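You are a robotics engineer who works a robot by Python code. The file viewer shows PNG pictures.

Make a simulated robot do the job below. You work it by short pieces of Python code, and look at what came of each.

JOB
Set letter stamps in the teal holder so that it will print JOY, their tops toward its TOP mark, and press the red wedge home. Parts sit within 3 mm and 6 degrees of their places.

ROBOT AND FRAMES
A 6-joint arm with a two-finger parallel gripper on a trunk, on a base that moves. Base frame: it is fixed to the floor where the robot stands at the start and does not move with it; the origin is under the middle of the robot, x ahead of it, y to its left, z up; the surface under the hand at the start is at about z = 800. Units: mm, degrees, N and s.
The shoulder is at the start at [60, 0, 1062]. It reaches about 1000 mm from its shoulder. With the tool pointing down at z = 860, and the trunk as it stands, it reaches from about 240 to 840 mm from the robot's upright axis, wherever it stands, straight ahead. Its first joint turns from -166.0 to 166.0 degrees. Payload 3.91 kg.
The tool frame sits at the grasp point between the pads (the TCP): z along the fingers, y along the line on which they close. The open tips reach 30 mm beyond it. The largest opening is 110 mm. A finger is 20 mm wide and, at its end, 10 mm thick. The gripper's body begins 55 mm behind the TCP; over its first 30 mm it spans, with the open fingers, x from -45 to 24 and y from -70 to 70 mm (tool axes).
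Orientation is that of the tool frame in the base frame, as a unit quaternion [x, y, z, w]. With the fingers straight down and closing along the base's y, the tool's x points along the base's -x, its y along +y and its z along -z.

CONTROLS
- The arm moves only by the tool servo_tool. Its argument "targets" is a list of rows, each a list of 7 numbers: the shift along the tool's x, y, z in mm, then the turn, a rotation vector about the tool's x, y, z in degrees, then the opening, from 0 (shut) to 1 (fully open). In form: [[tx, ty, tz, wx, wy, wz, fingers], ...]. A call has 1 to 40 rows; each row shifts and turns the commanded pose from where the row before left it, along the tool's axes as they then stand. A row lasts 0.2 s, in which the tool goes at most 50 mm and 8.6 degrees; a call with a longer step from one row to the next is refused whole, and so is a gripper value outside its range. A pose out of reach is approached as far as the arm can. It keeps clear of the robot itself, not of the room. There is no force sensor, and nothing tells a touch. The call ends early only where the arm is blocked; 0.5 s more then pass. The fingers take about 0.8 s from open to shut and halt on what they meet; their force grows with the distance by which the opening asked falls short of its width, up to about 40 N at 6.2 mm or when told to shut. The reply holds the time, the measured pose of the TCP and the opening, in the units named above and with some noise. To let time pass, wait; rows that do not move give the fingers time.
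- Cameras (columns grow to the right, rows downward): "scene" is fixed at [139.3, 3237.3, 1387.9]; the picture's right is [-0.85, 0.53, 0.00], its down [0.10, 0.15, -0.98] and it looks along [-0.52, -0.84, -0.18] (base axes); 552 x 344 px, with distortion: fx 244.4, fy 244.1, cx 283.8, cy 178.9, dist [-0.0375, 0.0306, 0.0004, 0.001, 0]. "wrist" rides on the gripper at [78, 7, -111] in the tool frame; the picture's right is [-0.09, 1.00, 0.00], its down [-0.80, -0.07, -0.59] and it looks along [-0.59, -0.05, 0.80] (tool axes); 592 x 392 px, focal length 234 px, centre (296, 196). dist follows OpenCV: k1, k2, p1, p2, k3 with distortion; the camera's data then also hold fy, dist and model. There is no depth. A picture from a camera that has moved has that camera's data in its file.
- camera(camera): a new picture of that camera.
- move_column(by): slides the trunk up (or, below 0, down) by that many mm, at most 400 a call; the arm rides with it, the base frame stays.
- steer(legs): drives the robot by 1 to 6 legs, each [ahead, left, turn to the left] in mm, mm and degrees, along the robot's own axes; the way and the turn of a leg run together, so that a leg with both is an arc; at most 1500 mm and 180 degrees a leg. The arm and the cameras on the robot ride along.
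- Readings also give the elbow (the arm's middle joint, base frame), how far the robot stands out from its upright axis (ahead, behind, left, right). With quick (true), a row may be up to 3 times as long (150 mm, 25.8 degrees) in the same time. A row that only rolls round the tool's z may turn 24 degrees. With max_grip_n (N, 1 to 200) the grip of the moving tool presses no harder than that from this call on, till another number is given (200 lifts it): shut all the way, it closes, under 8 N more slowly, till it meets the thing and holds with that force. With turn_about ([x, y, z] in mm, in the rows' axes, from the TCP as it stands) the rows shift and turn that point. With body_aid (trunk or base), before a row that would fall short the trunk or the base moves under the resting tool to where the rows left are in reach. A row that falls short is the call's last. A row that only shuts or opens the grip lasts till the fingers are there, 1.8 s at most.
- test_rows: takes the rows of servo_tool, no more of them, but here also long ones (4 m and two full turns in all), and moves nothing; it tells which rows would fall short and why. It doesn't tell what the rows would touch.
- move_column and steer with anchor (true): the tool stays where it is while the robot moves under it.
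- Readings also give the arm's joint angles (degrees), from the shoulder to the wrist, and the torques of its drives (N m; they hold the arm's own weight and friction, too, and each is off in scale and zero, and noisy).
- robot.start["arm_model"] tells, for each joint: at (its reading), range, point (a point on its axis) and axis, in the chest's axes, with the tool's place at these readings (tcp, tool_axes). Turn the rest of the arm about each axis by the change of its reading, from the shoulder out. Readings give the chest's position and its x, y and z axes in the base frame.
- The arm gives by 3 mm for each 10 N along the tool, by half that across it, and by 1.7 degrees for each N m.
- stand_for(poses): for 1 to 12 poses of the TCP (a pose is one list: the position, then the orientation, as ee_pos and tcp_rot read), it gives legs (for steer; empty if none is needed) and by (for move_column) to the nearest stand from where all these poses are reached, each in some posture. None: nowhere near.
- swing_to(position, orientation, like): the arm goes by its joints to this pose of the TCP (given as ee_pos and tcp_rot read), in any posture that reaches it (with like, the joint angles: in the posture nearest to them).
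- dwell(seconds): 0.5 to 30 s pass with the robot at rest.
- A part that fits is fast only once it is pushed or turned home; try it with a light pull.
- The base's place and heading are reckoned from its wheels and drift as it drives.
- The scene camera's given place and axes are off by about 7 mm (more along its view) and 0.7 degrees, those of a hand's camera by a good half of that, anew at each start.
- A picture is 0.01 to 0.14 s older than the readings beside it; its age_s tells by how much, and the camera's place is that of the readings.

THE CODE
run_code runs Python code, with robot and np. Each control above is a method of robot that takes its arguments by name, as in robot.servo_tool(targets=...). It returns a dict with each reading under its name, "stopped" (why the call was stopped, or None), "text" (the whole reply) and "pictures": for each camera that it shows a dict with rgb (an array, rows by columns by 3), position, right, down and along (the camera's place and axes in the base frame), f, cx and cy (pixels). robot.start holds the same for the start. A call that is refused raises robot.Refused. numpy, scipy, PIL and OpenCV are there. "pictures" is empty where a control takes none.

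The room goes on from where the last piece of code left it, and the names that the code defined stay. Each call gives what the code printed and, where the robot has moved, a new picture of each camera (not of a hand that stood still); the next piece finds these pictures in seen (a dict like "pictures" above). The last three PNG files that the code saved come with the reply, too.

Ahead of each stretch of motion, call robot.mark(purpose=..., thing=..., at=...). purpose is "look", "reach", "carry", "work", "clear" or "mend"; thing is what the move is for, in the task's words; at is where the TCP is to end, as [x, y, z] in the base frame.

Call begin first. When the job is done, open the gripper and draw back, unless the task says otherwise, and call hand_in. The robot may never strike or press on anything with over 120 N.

Request:
begin()

```text
The code runs in /workdir/runs/start0.
clock: 0.0
ee_pos: [263.0, 400.4, 1099.9]
tcp_rot: [0.0, 1.0, -0.001, 0.0]
grip_width: 109.9
joint angles: [-71.4, 23.1, 0.0, 87.2, 0.0, 69.6, 71.4]
joint torques: [0.25, -10.85, 1.17, -7.99, -1.37, -0.38, -0.04]
elbow: [101.5, 115.3, 1478.1]
trunk travel left (down, up): [-477.0, 63.0]
robot x, y, heading: [1.4, -3.1, -0.1]
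stands out: [309.0, 280.0, 471.0, 280.0]
chest position: [0.1, 2.2, 1062.1]
chest axes: [[1.0, 0.0, 0.0], [0.0, 1.0, -0.0012], [0.0, 0.0012, 1.0]]
at 0 s; pictures: scene, wrist
```

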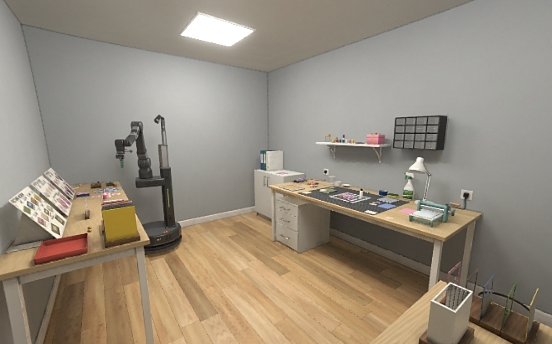

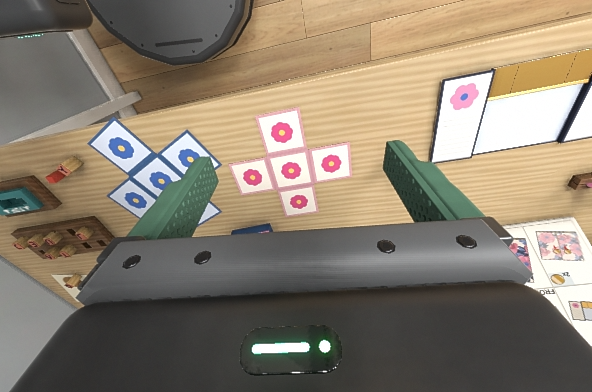

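```python
from PIL import Image
import cv2
s=robot.start
print({k:v for k,v in s.items() if k not in('pictures','text')})
for k,p in s['pictures'].items():
    print(k,{a:b for a,b in p.items() if a!='rgb'})
Image.fromarray(s['pictures']['scene']['rgb'][90:290,0:220]).resize((1320,1200),Image.LANCZOS).save('a.png')
Image.fromarray(s['pictures']['wrist']['rgb'][120:320,0:200]).resize((1200,1200),Image.LANCZOS).save('b.png')
```

```text
{'stopped': None, 'clock': 0.0, 'ee_pos': [263.0, 400.4, 1099.9], 'tcp_rot': [0.0, 1.0, -0.001, 0.0], 'grip_width': 109.9, 'joint angles': [-71.4, 23.1, 0.0, 87.2, 0.0, 69.6, 71.4], 'joint torques': [0.25, -10.85, 1.17, -7.99, -1.37, -0.38, -0.04], 'elbow': [101.5, 115.3, 1478.1], 'trunk travel left (down, up)': [-477.0, 63.0], 'robot x, y, heading': [1.4, -3.1, -0.1], 'stands out': [309.0, 280.0, 471.0, 280.0], 'chest position': [0.1, 2.2, 1062.1], 'chest axes': [[1.0, 0.0, 0.0], [0.0, 1.0, -0.0012], [0.0, 0.0012, 1.0]], 'arm_model': {'at': [-71.36, 23.11, 0.0, 87.24, 0.0, 69.63, 71.36], 'range': [[-164.0, 164.0], [-84.0, 118.0], [0.0, 0.0], [2.0, 152.0], [-164.0, 164.0], [-115.0, 115.0], [-172.0, 172.0]], 'point': [[60.0, -1.1, -179.9], [60.0, -1.3, 0.1], [76.2, 46.5, 118.8], [99.2, 114.5, 415.4], [128.2, 200.4, 328.6], [263.3, 397.2, 243.7], [263.3, 397.3, 173.7]], 'axis': [[0.0, 0.0012, -1.0], [-0.9475, 0.3197, 0.0004], [0.0, 0.0, 0.0], [-0.9475, 0.3197, 0.0004], [0.2997, 0.8888, -0.3466], [-0.9475, 0.3197, 0.0003], [0.0001, 0.0015, -1.0]], 'slides': [False, False, False, False, False, False, False], 'tcp': [263.3, 397.5, 38.7], 'tool_axes': [[-1.0, 0.0, -0.0001], [0.0, 1.0, 0.0015], [0.0001, 0.0015, -1.0]]}}
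scene {'position': array([ 139.3, 3237.3, 1387.9]), 'right': array([-0.851 ,  0.5252,  0.    ]), 'down': array([ 0.0955,  0.1547, -0.9833]), 'along': array([-0.5165, -0.8368, -0.1818]), 'f': 244.4, 'cx': 283.8, 'cy': 178.9, 'fy': 244.1, 'dist': array([-0.0375,  0.0306,  0.0004,  0.001 ,  0.    ]), 'model': 'radial', 'age_s': 0.066}
wrist {'position': array([ 185. ,  407.9, 1211.2]), 'right': array([8.760e-02, 9.961e-01, 7.000e-04]), 'down': array([ 0.8009, -0.0708,  0.5946]), 'along': array([ 0.5923, -0.0516, -0.8041]), 'f': 234.2, 'cx': 296.0, 'cy': 196.0, 'age_s': 0.04}
at 0 s; pictures: a.png, b.png
```

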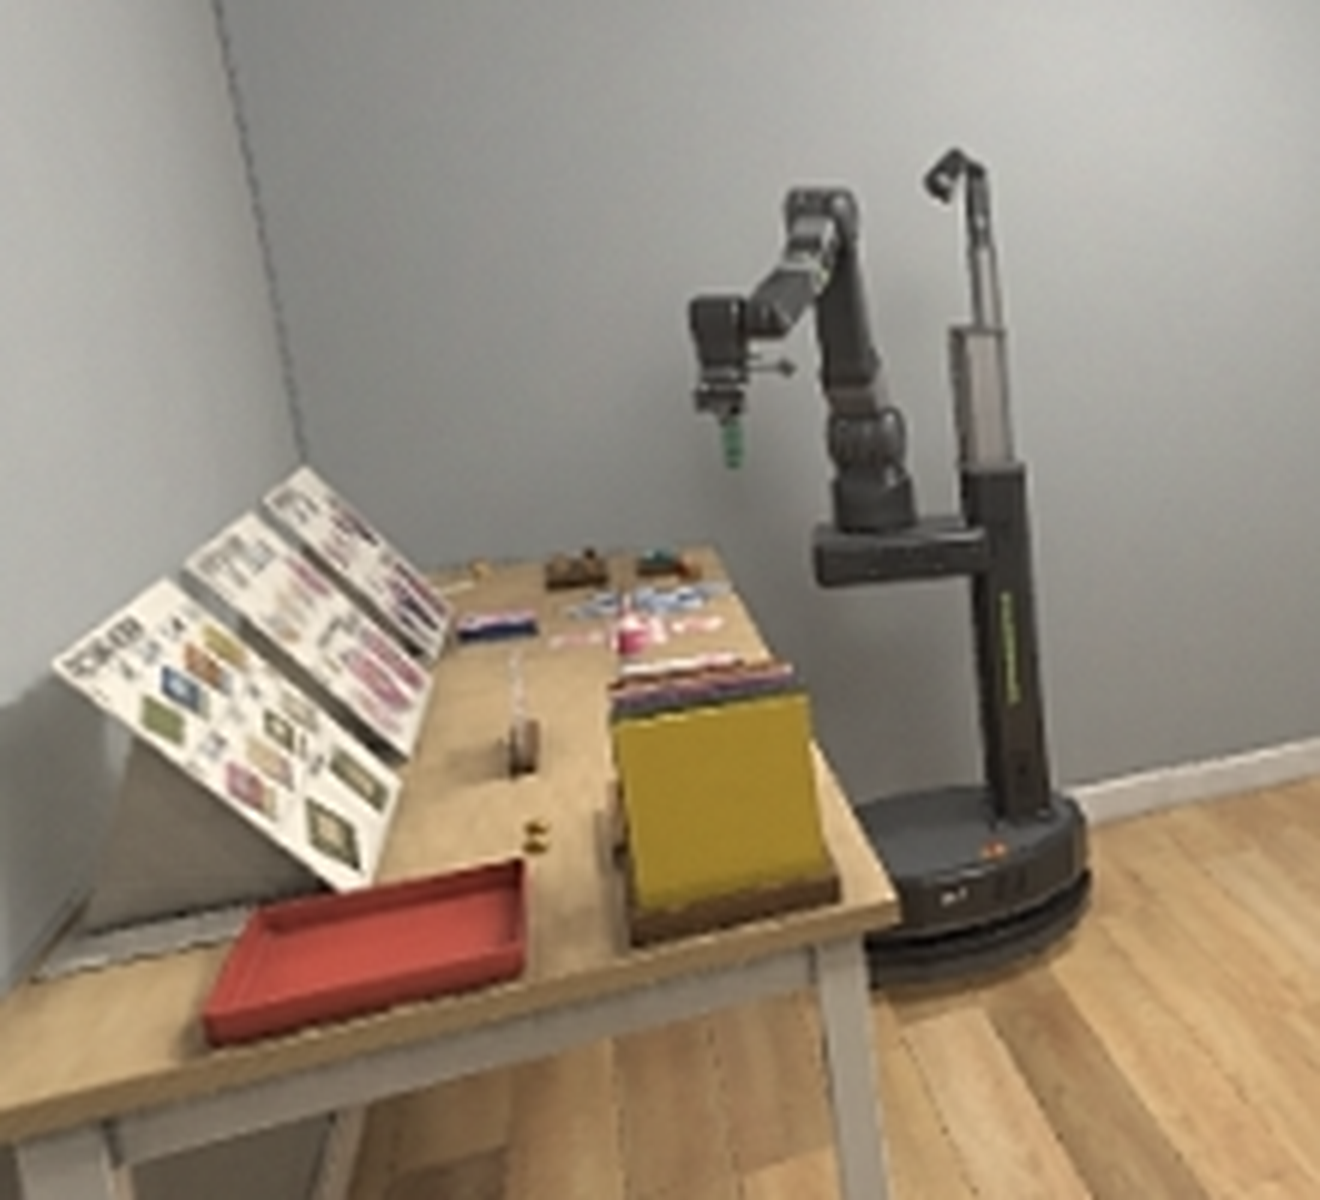

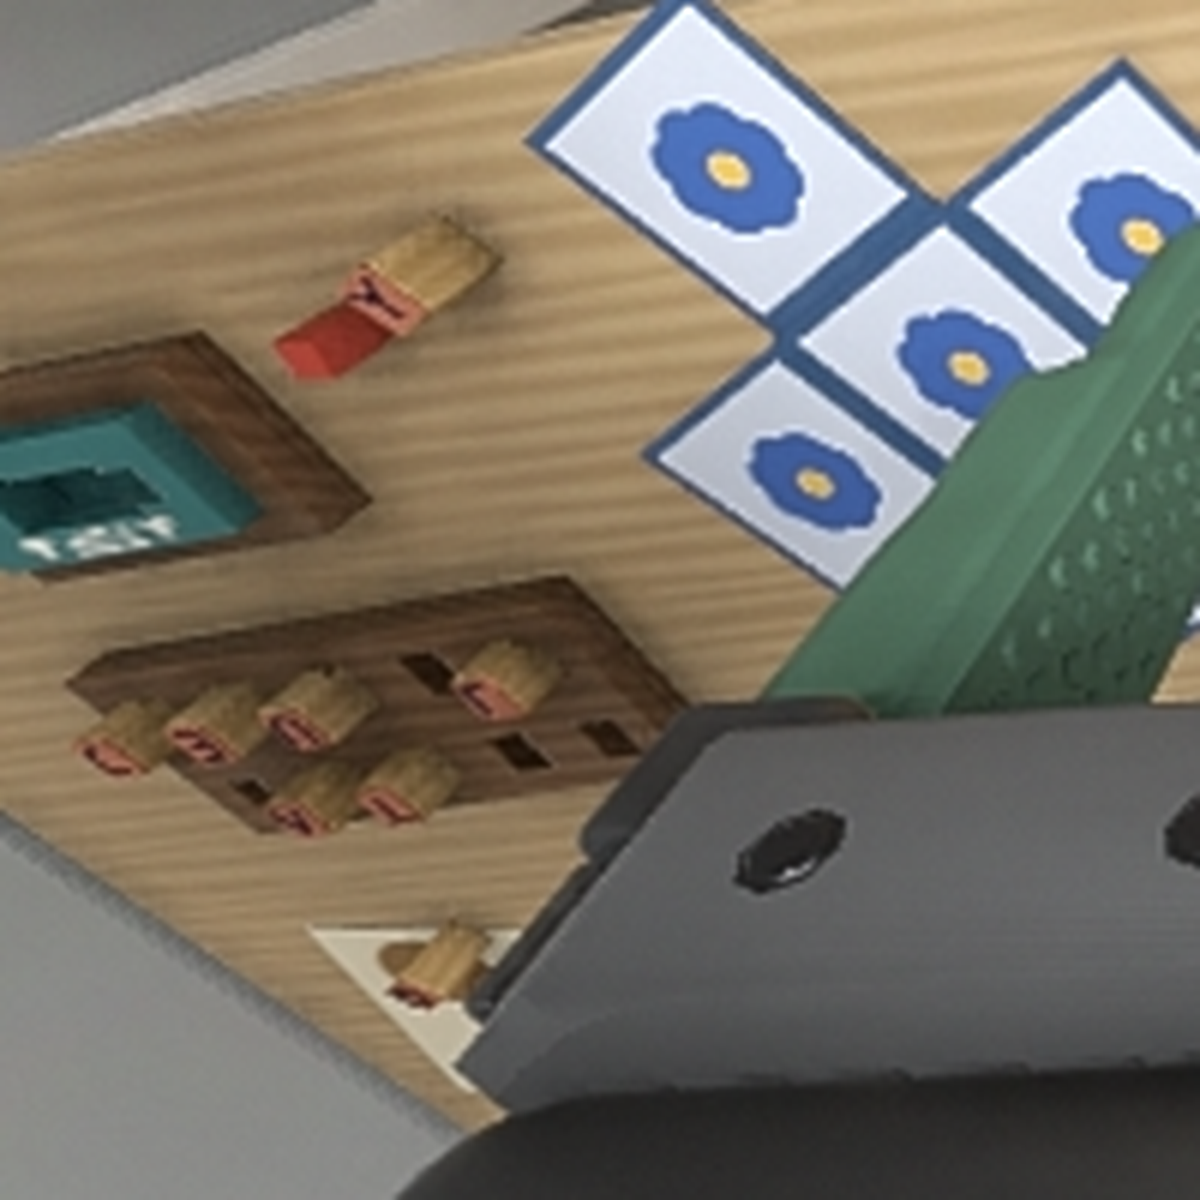

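```python
from scipy.spatial.transform import Rotation as Rot
def ray(p,u,v):
    d=p['along']+p['right']*(u-p['cx'])/p['f']+p['down']*(v-p['cy'])/p.get('fy',p['f'])
    return d/np.linalg.norm(d)
def bp(p,u,v,z):
    d=ray(p,u,v); return p['position']+d*(z-p['position'][2])/d[2]
def proj(p,X):
    d=np.array(X,float)-p['position']
    return np.array([p['cx']+p['f']*(d@p['right'])/(d@p['along']), p['cy']+p.get('fy',p['f'])*(d@p['down'])/(d@p['along'])])
w0=s['pictures']['wrist']
for n,(u,v,z) in dict(Ybase=(460,260,800),Ytop=(385,295,840),wedgetop=(305,355,840),holder=(70,495,830),rackc1=(565,580,815),rackc2=(70,685,815),rackc3=(260,830,815),other=(460,960,800),edge1=(0,160,800),edge2=(600,10,800)).items():
    print(n,bp(w0,u/6,120+v/6,z).round())
print(bp(w0,590,18,800),bp(w0,300,80,800))
def topview(p,x0,x1,y0,y1,z,sc=3):
    # image up = +x, image left = +y
    xs=np.arange(x1,x0,-1/sc); ys=np.arange(y1,y0,-1/sc)
    X,Y=np.meshgrid(xs,ys,indexing='ij')
    D=np.stack([X,Y,np.full_like(X,z)],-1)-p['position']
    a=D@p['along']
    u=p['cx']+p['f']*(D@p['right'])/a; v=p['cy']+p['f']*(D@p['down'])/a
    return cv2.remap(p['rgb'],u.astype(np.float32),v.astype(np.float32),cv2.INTER_CUBIC)
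Image.fromarray(topview(w0,200,900,-400,400,800,1.5)).save('a.png')
```

```text
Ybase [370. -44. 800.]
Ytop [361. -30. 840.]
wedgetop [379. -69. 840.]
holder [ 431. -203.  830.]
rackc1 [494. -75. 815.]
rackc2 [ 530. -304.  815.]
rackc3 [ 621. -294.  815.]
other [ 739. -294.  800.]
edge1 [ 323. -165.  800.]
edge2 [295.  51. 800.]
[215.65027024 818.28566645 800.        ] [258.7767132  408.07976444 800.        ]
at 0 s; pictures: a.png
```

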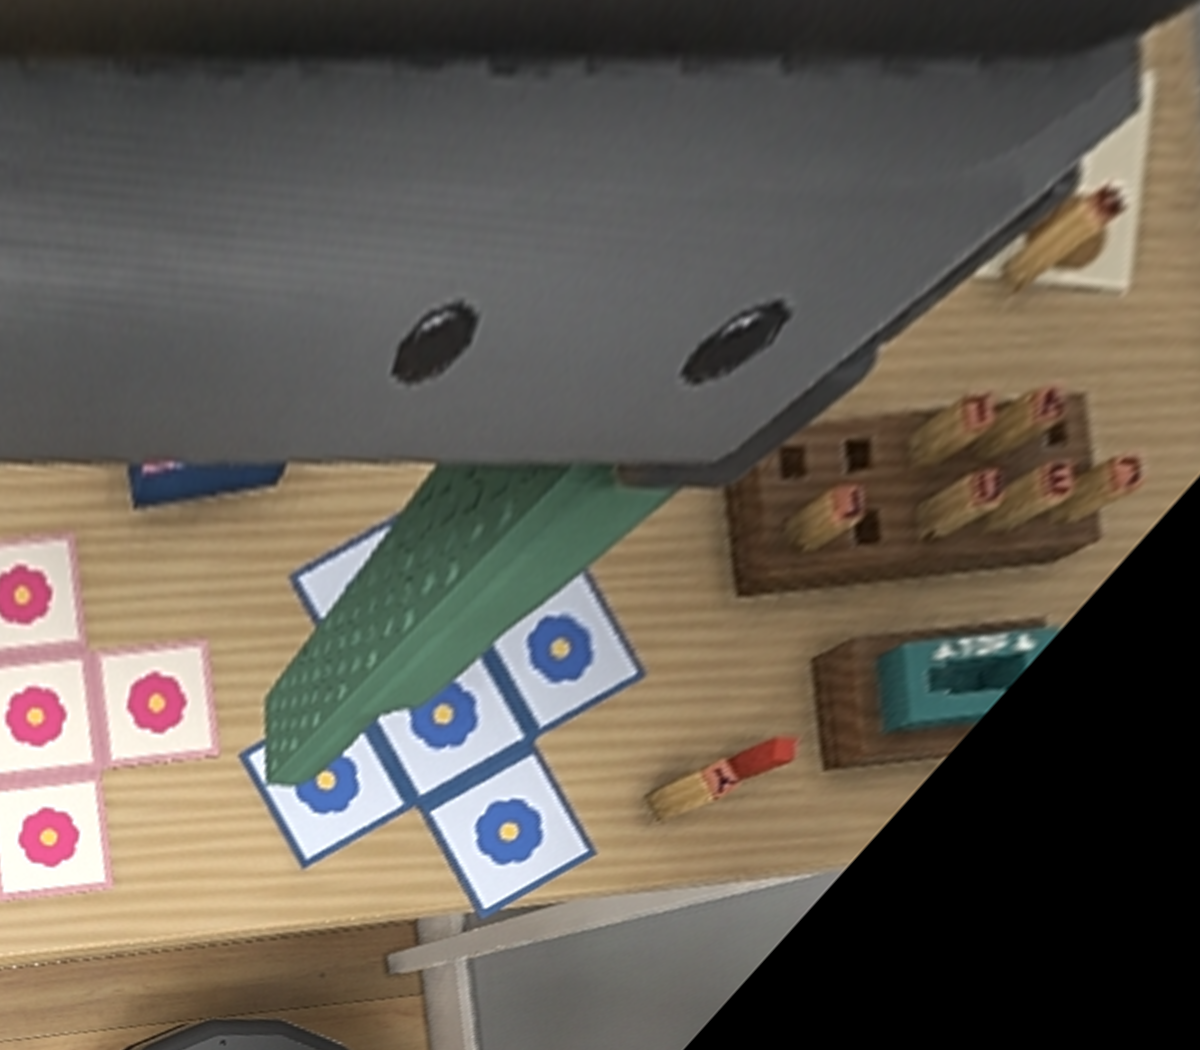

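```python
from scipy.spatial.transform import Slerp
def Ryaw(a):
    # tool down; a = heading of the tool's x in the base frame (deg)
    c,s_=np.cos(np.radians(a)),np.sin(np.radians(a))
    return Rot.from_matrix(np.array([[c,s_,0],[s_,-c,0],[0,0,-1.]]))
cmd={'p':np.array(s['ee_pos'],float),'R':Rot.from_quat(s['tcp_rot']),'g':1.0}
def mkrows(poses,p0,R0):
    rows=[];p=p0;R=R0
    for (q,Q,g) in poses:
        rows.append([*map(float,R.inv().apply(q-p)),*map(float,np.degrees((R.inv()*Q).as_rotvec())),float(g)])
        p=q;R=Q
    return rows
def seg(p0,R0,g0,p1,R1,g1,v=40,w=8.0,n=None,ease=True):
    p1=np.array(p1,float)
    d=np.linalg.norm(p1-p0); a=np.degrees((R0.inv()*R1).magnitude())
    k=1.25 if ease else 1
    if n is None: n=max(1,int(np.ceil(k*max(d/v,a/w))))
    t=np.arange(1,n+1)/n
    if ease and n>=4:
        # trapezoid speed profile
        r=0.2; t=np.where(t<r,t*t/(2*r),np.where(t>1-r,(1-r)-(1-t)**2/(2*r),t-r/2))/(1-r)
    sl=Slerp([0,1],Rot.concatenate([R0,R1]))
    return [(p0+(p1-p0)*x,sl(min(1,x)),g0+(g1-g0)*x) for x in t]
log=[]
def show(r):
    R=Rot.from_quat(r['tcp_rot']); M=R.as_matrix()
    print('t',r['clock'],'pos',r['ee_pos'],'err',(np.array(r['ee_pos'])-cmd['p']).round(1),'yaw %.1f'%np.degrees(np.arctan2(M[1,0],M[0,0])),'roterr',np.degrees((R*cmd['R'].inv()).as_rotvec()).round(2),'grip',r['grip_width'],'stopped',r['stopped'])
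    print('  j',r['joint angles'],'tq',r['joint torques'],'base',r['robot x, y, heading'],'chest',r['chest position'])
def run(poses,**kw):
    rows=mkrows(poses,cmd['p'],cmd['R'])
    r=robot.servo_tool(targets=rows,**kw)
    cmd['p'],cmd['R'],cmd['g']=poses[-1][0].copy(),poses[-1][1],poses[-1][2]
    log.append(r); show(r); return r
def go(p,R=None,g=None,kw={},**k):
    R=cmd['R'] if R is None else R; g=cmd['g'] if g is None else g
    return run(seg(cmd['p'],cmd['R'],cmd['g'],p,R,g,**k),**kw)
pics={}
def snap(name):
    r=robot.camera(camera='wrist'); p=dict(r['pictures']['wrist']); 
    for k in('ee_pos','tcp_rot','grip_width'): p[k]=r.get(k)
    pics[name]=p; return p
def zoom(p,u0,v0,u1,v1,k,fn):
    Image.fromarray(p['rgb'][v0:v1,u0:u1]).resize(((u1-u0)*k,(v1-v0)*k),Image.BICUBIC).save(fn)
T=[490,-80,1020]
ps=seg(cmd['p'],cmd['R'],1,T,Ryaw(96),1,v=48,w=8.4)
print(robot.test_rows(targets=mkrows(ps,cmd['p'],cmd['R']))['text'])
robot.mark(purpose='look',thing='letter stamps and teal holder',at=T)
r=run(ps); print(r['pictures'].keys())
p=snap('A'); print({k:v for k,v in p.items() if k!='rgb'})
zoom(p,0,0,592,260,3,'a.png')
```

```text
every row is in reach
t 3.8 pos [488.4, -81.1, 1019.0] err [-1.6 -1.1 -1. ] yaw 96.2 roterr [0.4  0.1  0.16] grip 109.9 stopped None
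  j [2.3, 28.2, 0.0, 95.3, 0.4, 56.5, 81.3] tq [0.78, -12.47, 0.58, -6.86, -1.32, -0.42, -0.02] base [1.4, -3.1, -0.1] chest [1.2, -0.4, 1061.4]
dict_keys([])
{'position': array([ 486.8,   -2.5, 1130.9]), 'right': array([ 0.9998,  0.019 , -0.001 ]), 'down': array([ 0.0159, -0.8082,  0.5886]), 'along': array([ 0.0104, -0.5886, -0.8084]), 'f': 234.2, 'cx': 296.0, 'cy': 196.0, 'age_s': 0.039, 'ee_pos': None, 'tcp_rot': None, 'grip_width': None}
at 4 s; pictures: scene, wrist, a.png
```

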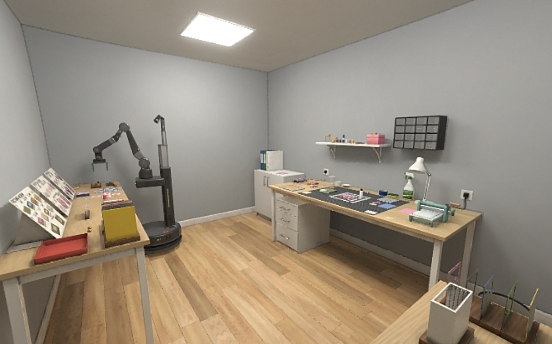

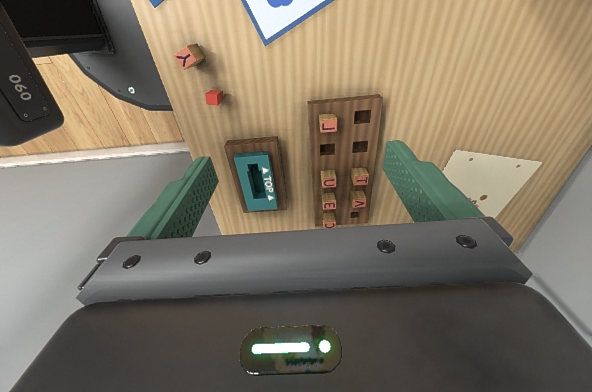

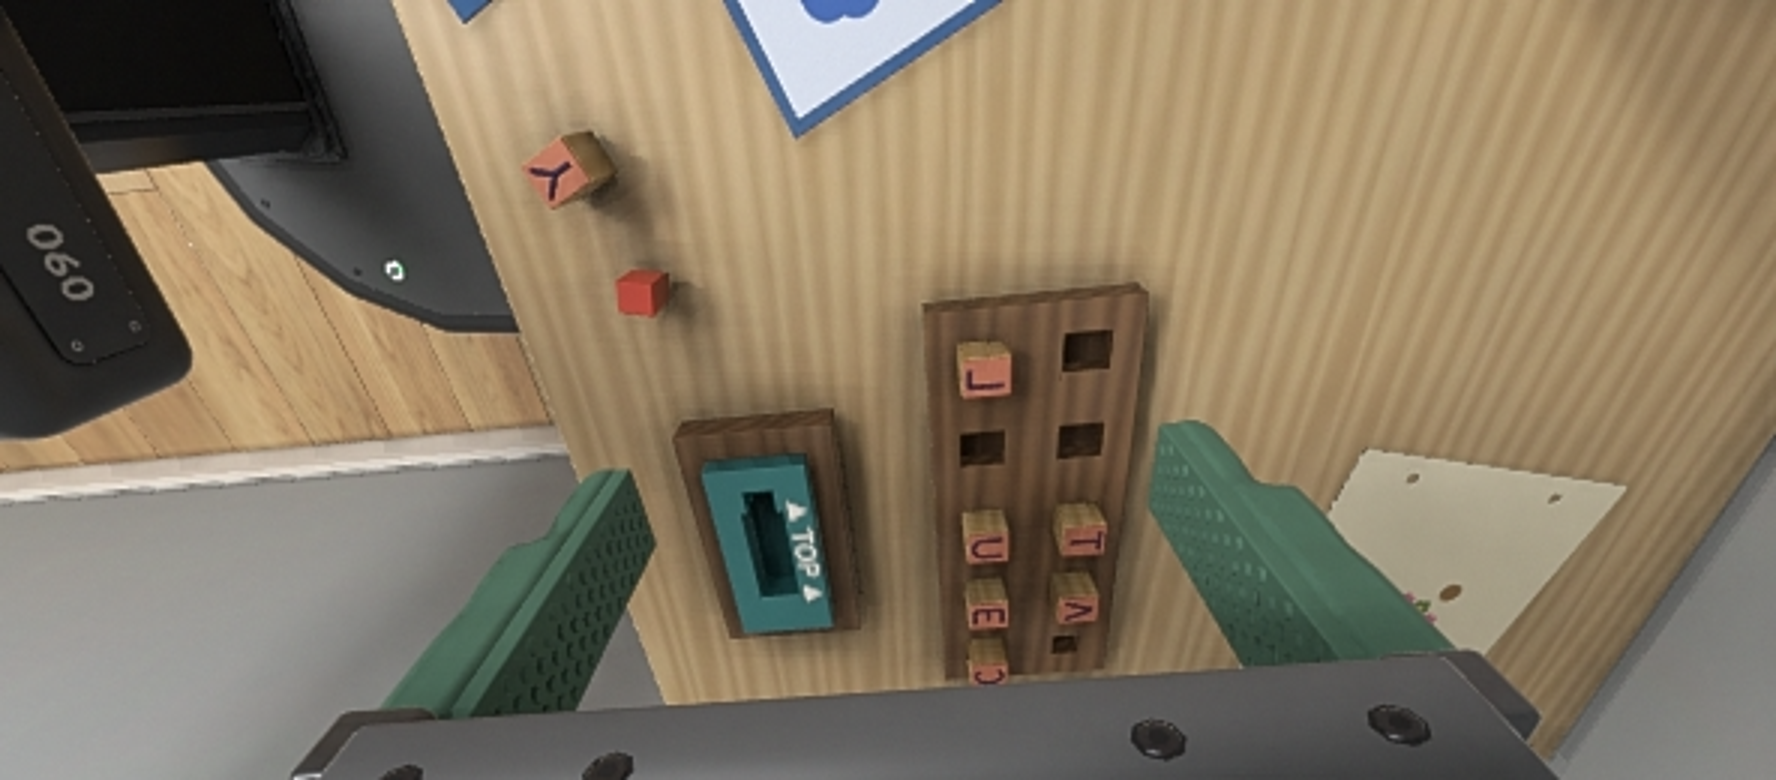

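```python
def avg(name,n=6):
    ims=[];P=[]
    for i in range(n):
        r=robot.camera(camera='wrist'); p=dict(r['pictures']['wrist']); ims.append(p['rgb'].astype(float)); P.append(p)
    q=dict(P[-1]); q['rgb']=np.clip(np.mean(ims,0)+.5,0,255).astype(np.uint8)
    for k in('position','right','down','along'): q[k]=np.mean([x[k] for x in P],0)
    q['posstd']=np.std([x['position'] for x in P],0)
    pics[name]=q; return q
A=avg('A'); print(A['position'],A['posstd'])
print(robot.camera(camera='wrist')['text'])
zoom(A,300,90,400,240,8,'a.png')
zoom(A,160,30,300,220,7,'b.png')
Image.fromarray(topview(A,330,650,-360,0,850,4)).save('c.png')
```

```text
[ 486.8   -2.5 1130.9] [0.00000000e+00 0.00000000e+00 2.27373675e-13]
taken
at 4 s; pictures: a.png, b.png, c.png
```

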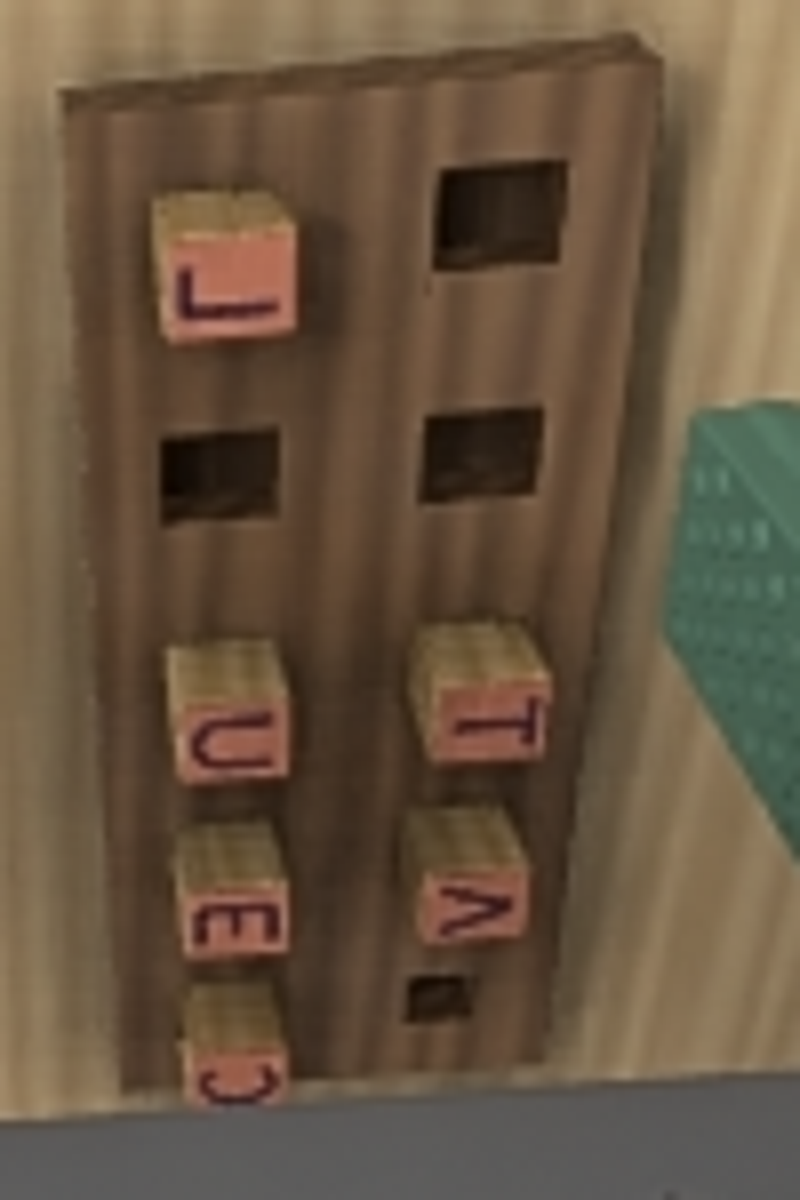

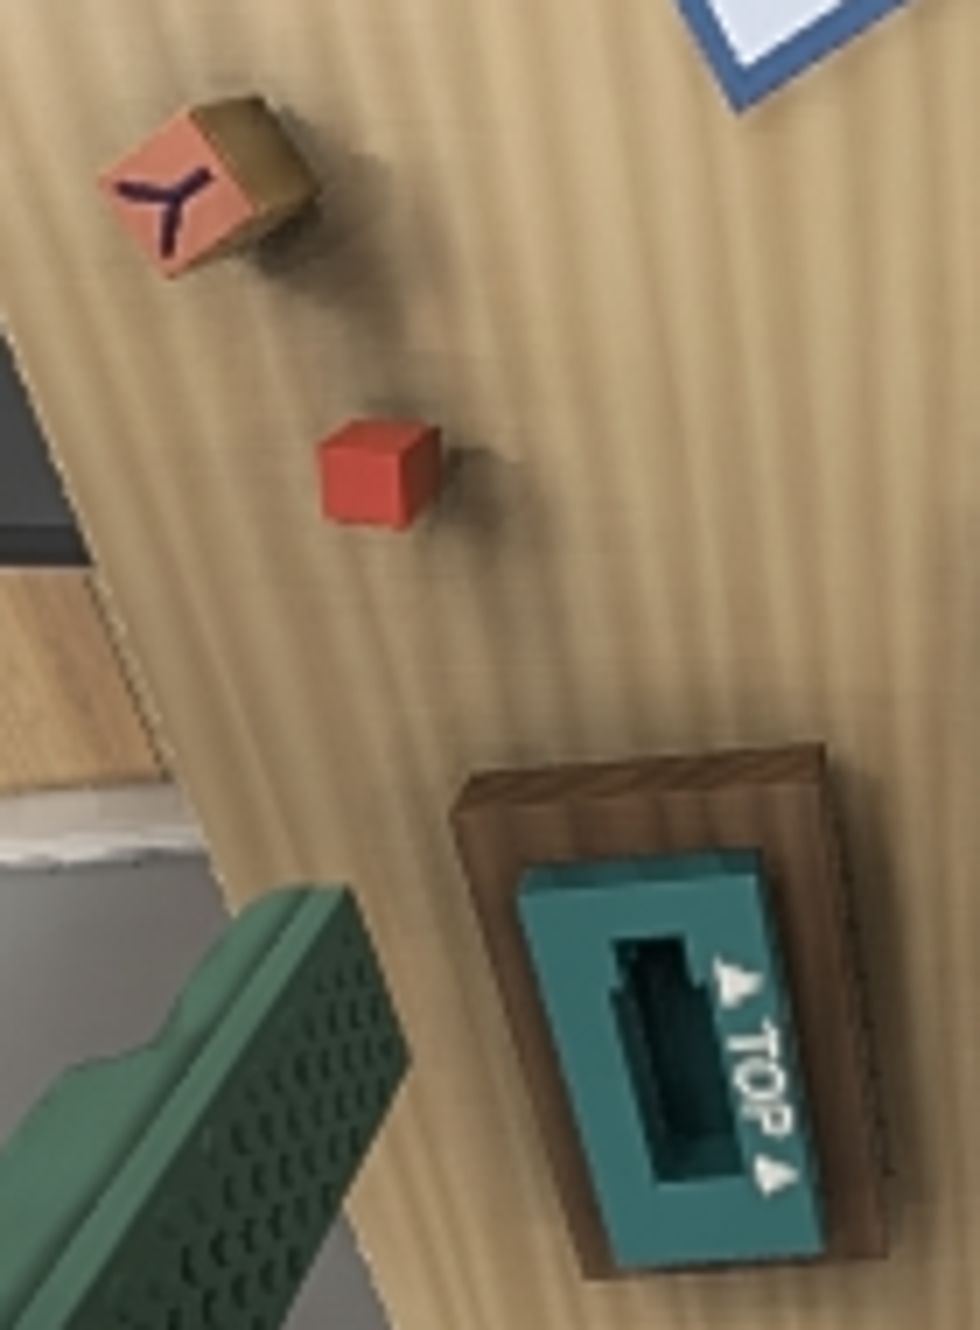

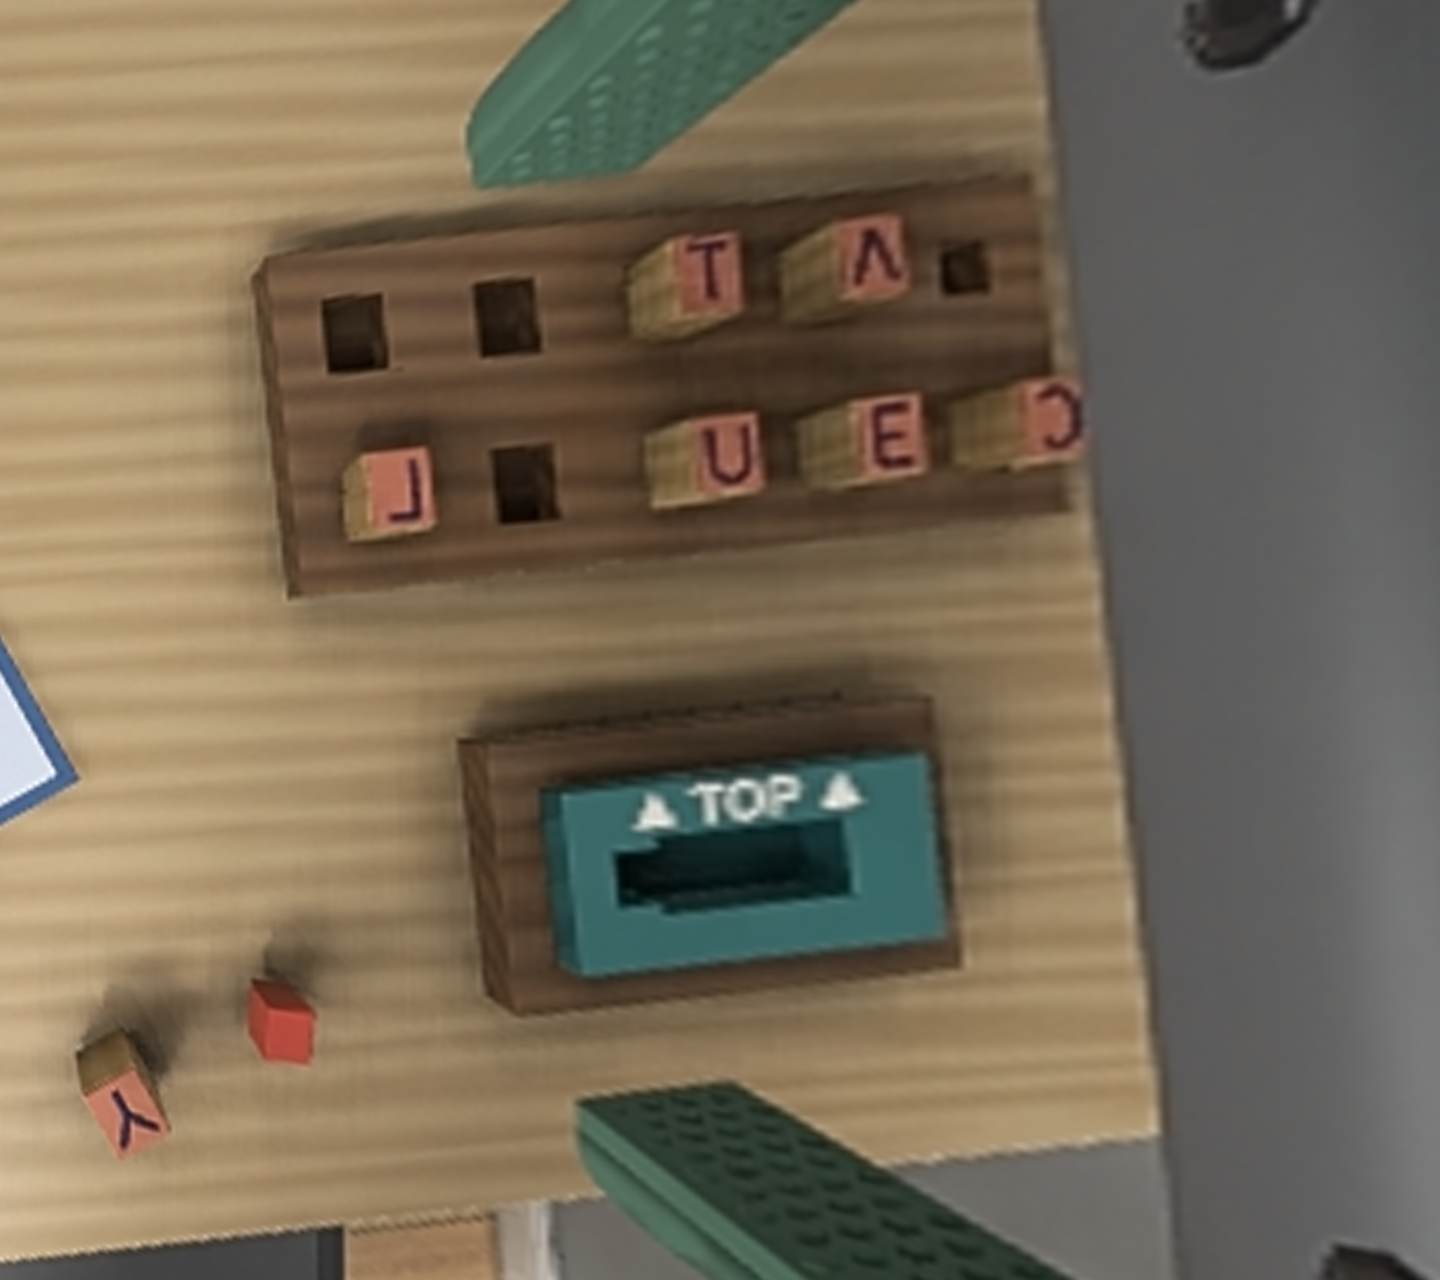

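```python
ims=[robot.camera(camera='scene')['pictures']['scene']['rgb'].astype(float) for i in range(12)]
print(np.std(ims,0).mean())
sc=dict(robot.camera(camera='scene')['pictures']['scene']); sc['rgb']=np.clip(np.mean(ims,0)+.5,0,255).astype(np.uint8)
zoom(sc,50,165,150,265,13,'a.png')
zoom(sc,250,120,490,250,7,'b.png')
zoom(w0,472,130,592,330,7,'c.png')
```

```text
0.7468234291959933
at 4 s; pictures: a.png, b.png, c.png
```

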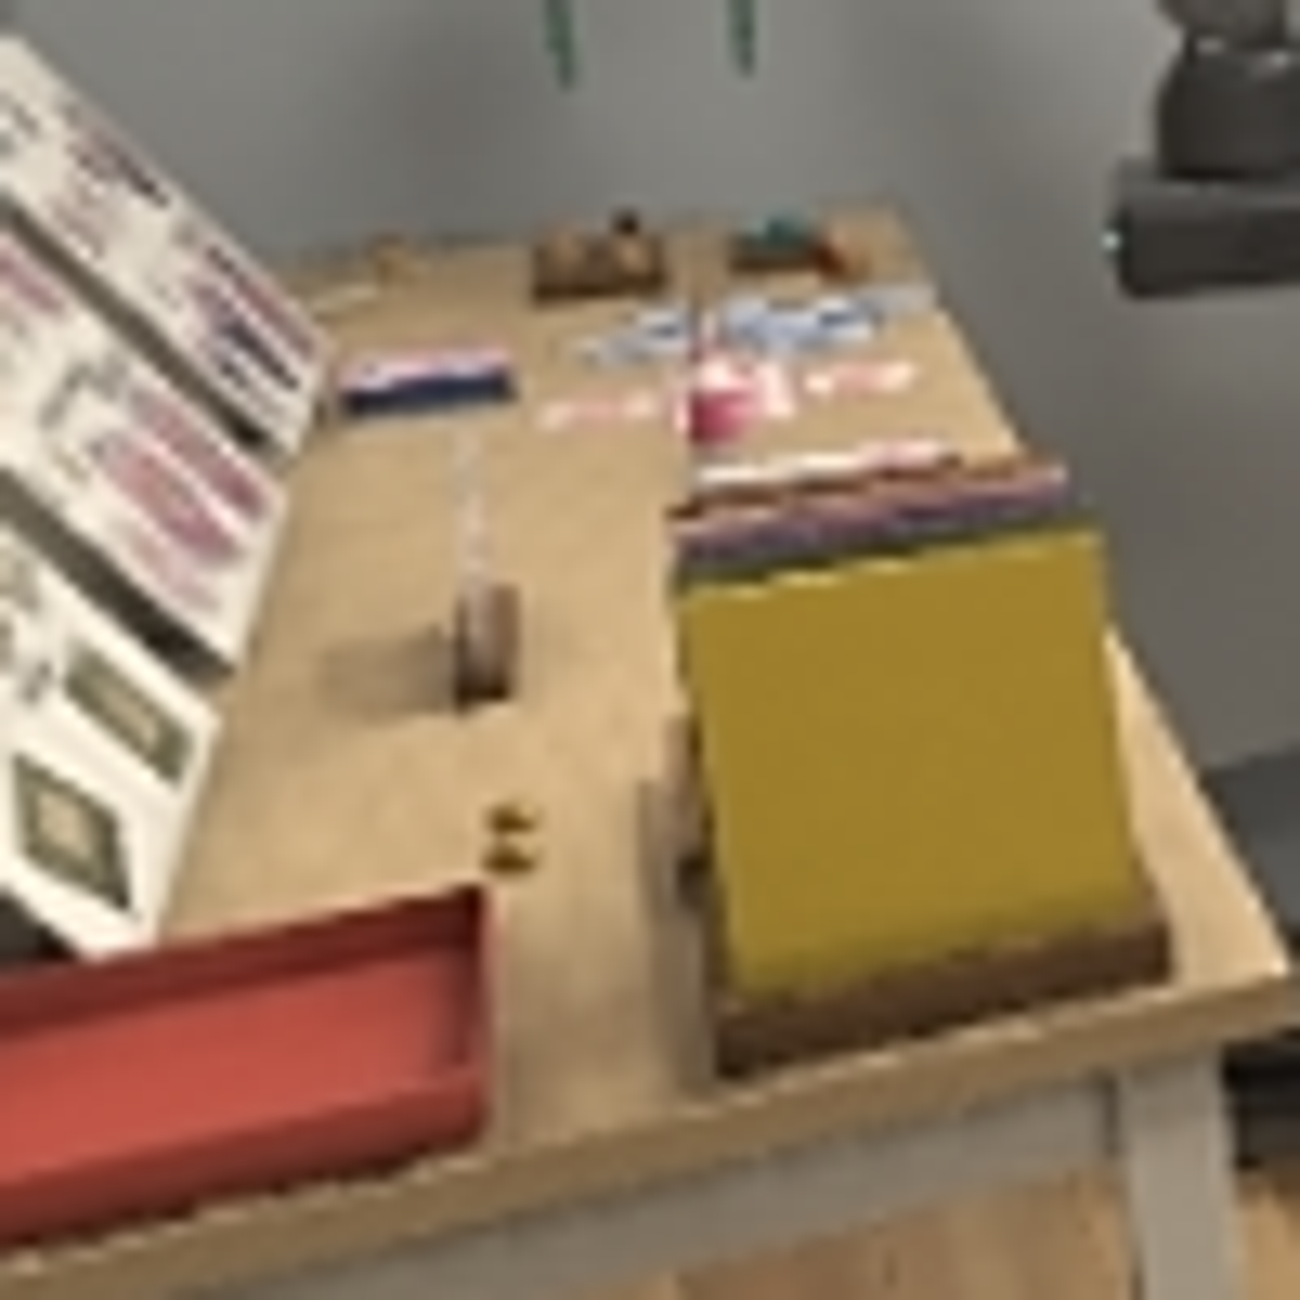

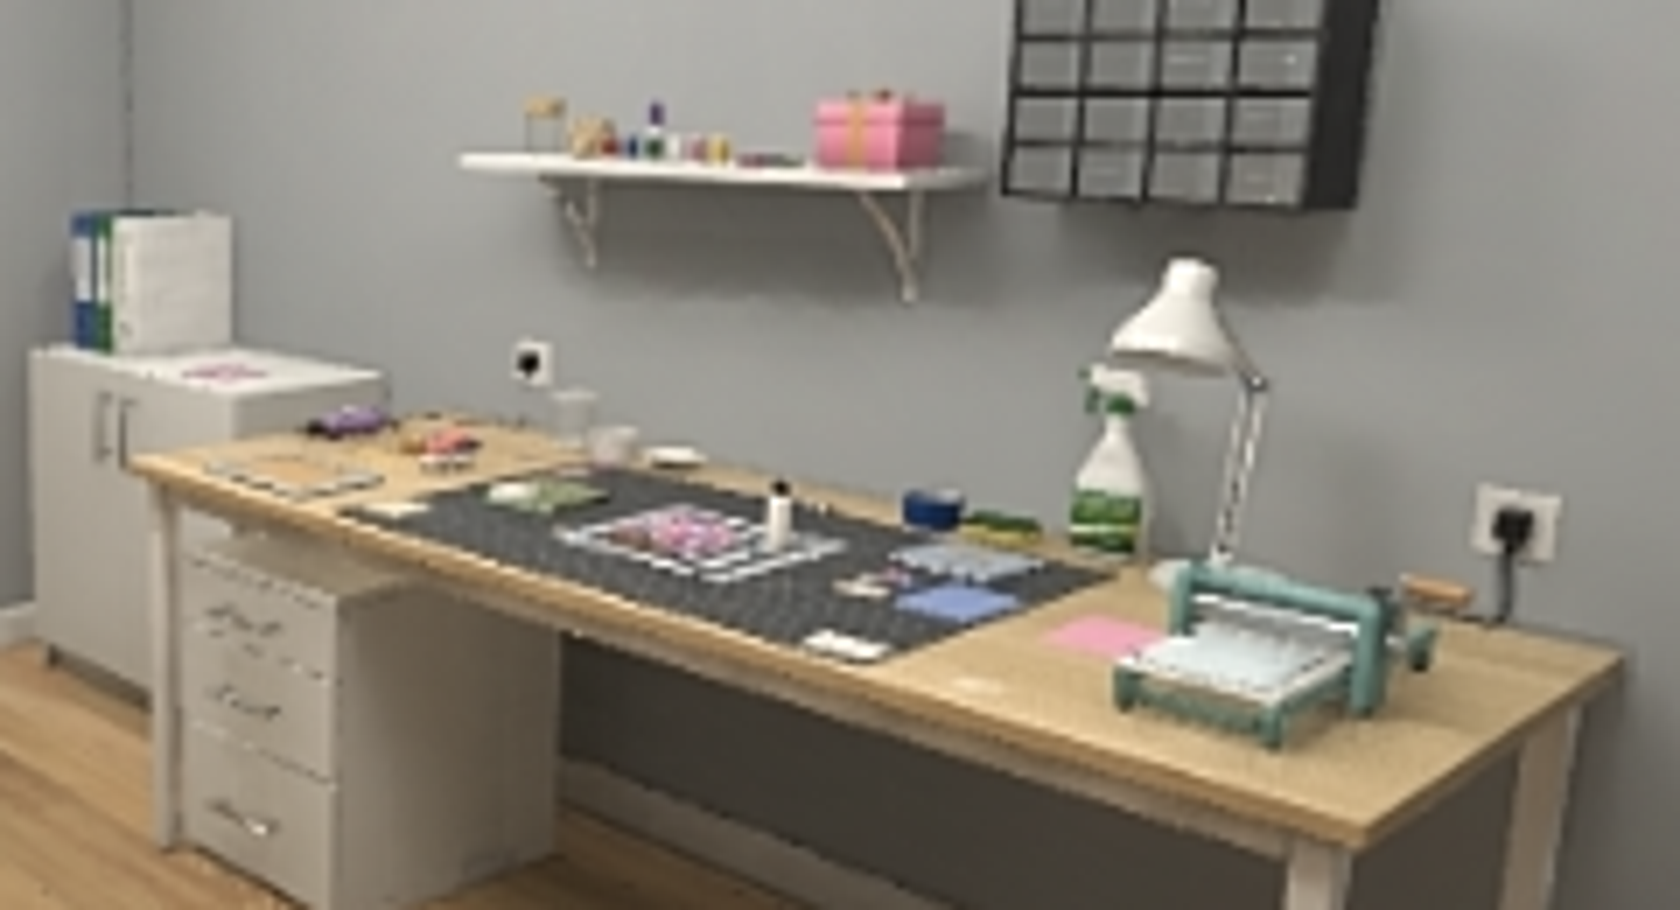

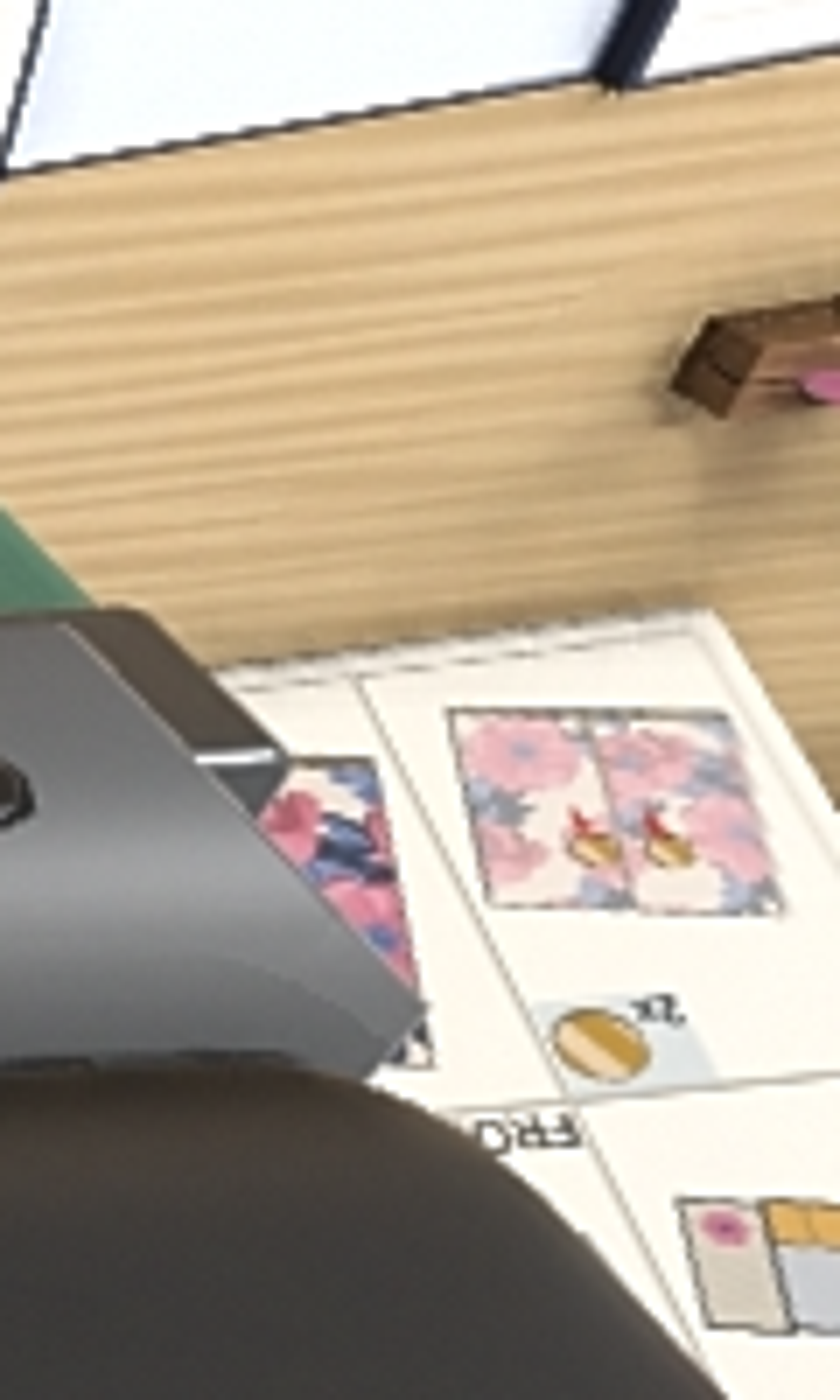

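```python
def tri(obs):
    Am=np.zeros((3,3));b=np.zeros(3)
    for p,u,v in obs:
        d=ray(p,u,v); M=np.eye(3)-np.outer(d,d); Am+=M; b+=M@p['position']
    X=np.linalg.solve(Am,b)
    return X.round(1),[ (proj(p,X)-[u,v]).round(1) for p,u,v in obs]
def z0(u,v): return (w0,(u+.5)/6-.5,120+(v+.5)/6-.5)
def za(u,v): return (A,300+(u+.5)/8-.5,90+(v+.5)/8-.5)
def zb(u,v): return (A,160+(u+.5)/7-.5,30+(v+.5)/7-.5)
print('Y',tri([z0(375,297),zb(172,200)]))
print('wedge',tri([z0(305,358),zb(362,490)]))
print('L',tri([z0(488,697),za(230,287)]))
print('U',tri([z0(293,727),za(233,742)]))
print('E',tri([z0(196,742),za(238,920)]))
print('hole',tri([z0(610,738),za(500,215)]))
print('holder c',tri([z0(150,404),zb(520,895)]))
print('blue corner',tri([z0(642,457),zb(740,113)]))
def projs(X):
    p=sc; d=np.array(X,float)-p['position']; x=(d@p['right'])/(d@p['along']); y=(d@p['down'])/(d@p['along'])
    k1,k2,p1,p2,k3=p['dist']; r2=x*x+y*y; f=1+k1*r2+k2*r2*r2
    return np.array([p['cx']+p['f']*(x*f+2*p1*x*y+p2*(r2+2*x*x)),p['cy']+p['fy']*(y*f+p1*(r2+2*y*y)+2*p2*x*y)])
for n,X in dict(L=(527,-100,850),C=(545,-262,850),V=(585,-220,850),paper=(740,-294,850),holder=(430,-180,840),Y=(370,-35,850),far=(520,-420,850)).items():
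    print(n,((projs(X)-[50,165])*13).round())
zoom(sc,70,172,125,197,28,'a.png')
zoom(w0,0,200,110,320,11,'b.png')
```

```text
Y (array([363.3, -35.1, 836.7]), [array([1.8, 0.5]), array([-1.5,  1.6])])
wedge (array([383.9, -78.2, 832.4]), [array([1.1, 0.2]), array([-0.9,  0.9])])
L (array([ 527.1, -104.6,  841.3]), [array([1.2, 0.4]), array([-1.6,  1.1])])
U (array([ 536.6, -190. ,  840.2]), [array([1.3, 0.3]), array([-1.2,  1. ])])
E (array([ 541.4, -232.5,  839.9]), [array([1.8, 0.2]), array([-1.4,  1.2])])
hole (array([572.8, -98.7, 821.3]), [array([1.1, 0.6]), array([-1.8,  1.1])])
holder c (array([ 400.2, -158.2,  822.8]), [array([-0.9, -0.2]), array([ 0.6, -0.6])])
blue corner (array([449.2, -23.6, 804.5]), [array([1. , 0.4]), array([-1.2,  1.2])])
L [614. 239.]
C [611. 211.]
V [548. 223.]
paper [336. 227.]
holder [761. 224.]
Y [830. 233.]
far [664. 181.]
at 4 s; pictures: a.png, b.png
```

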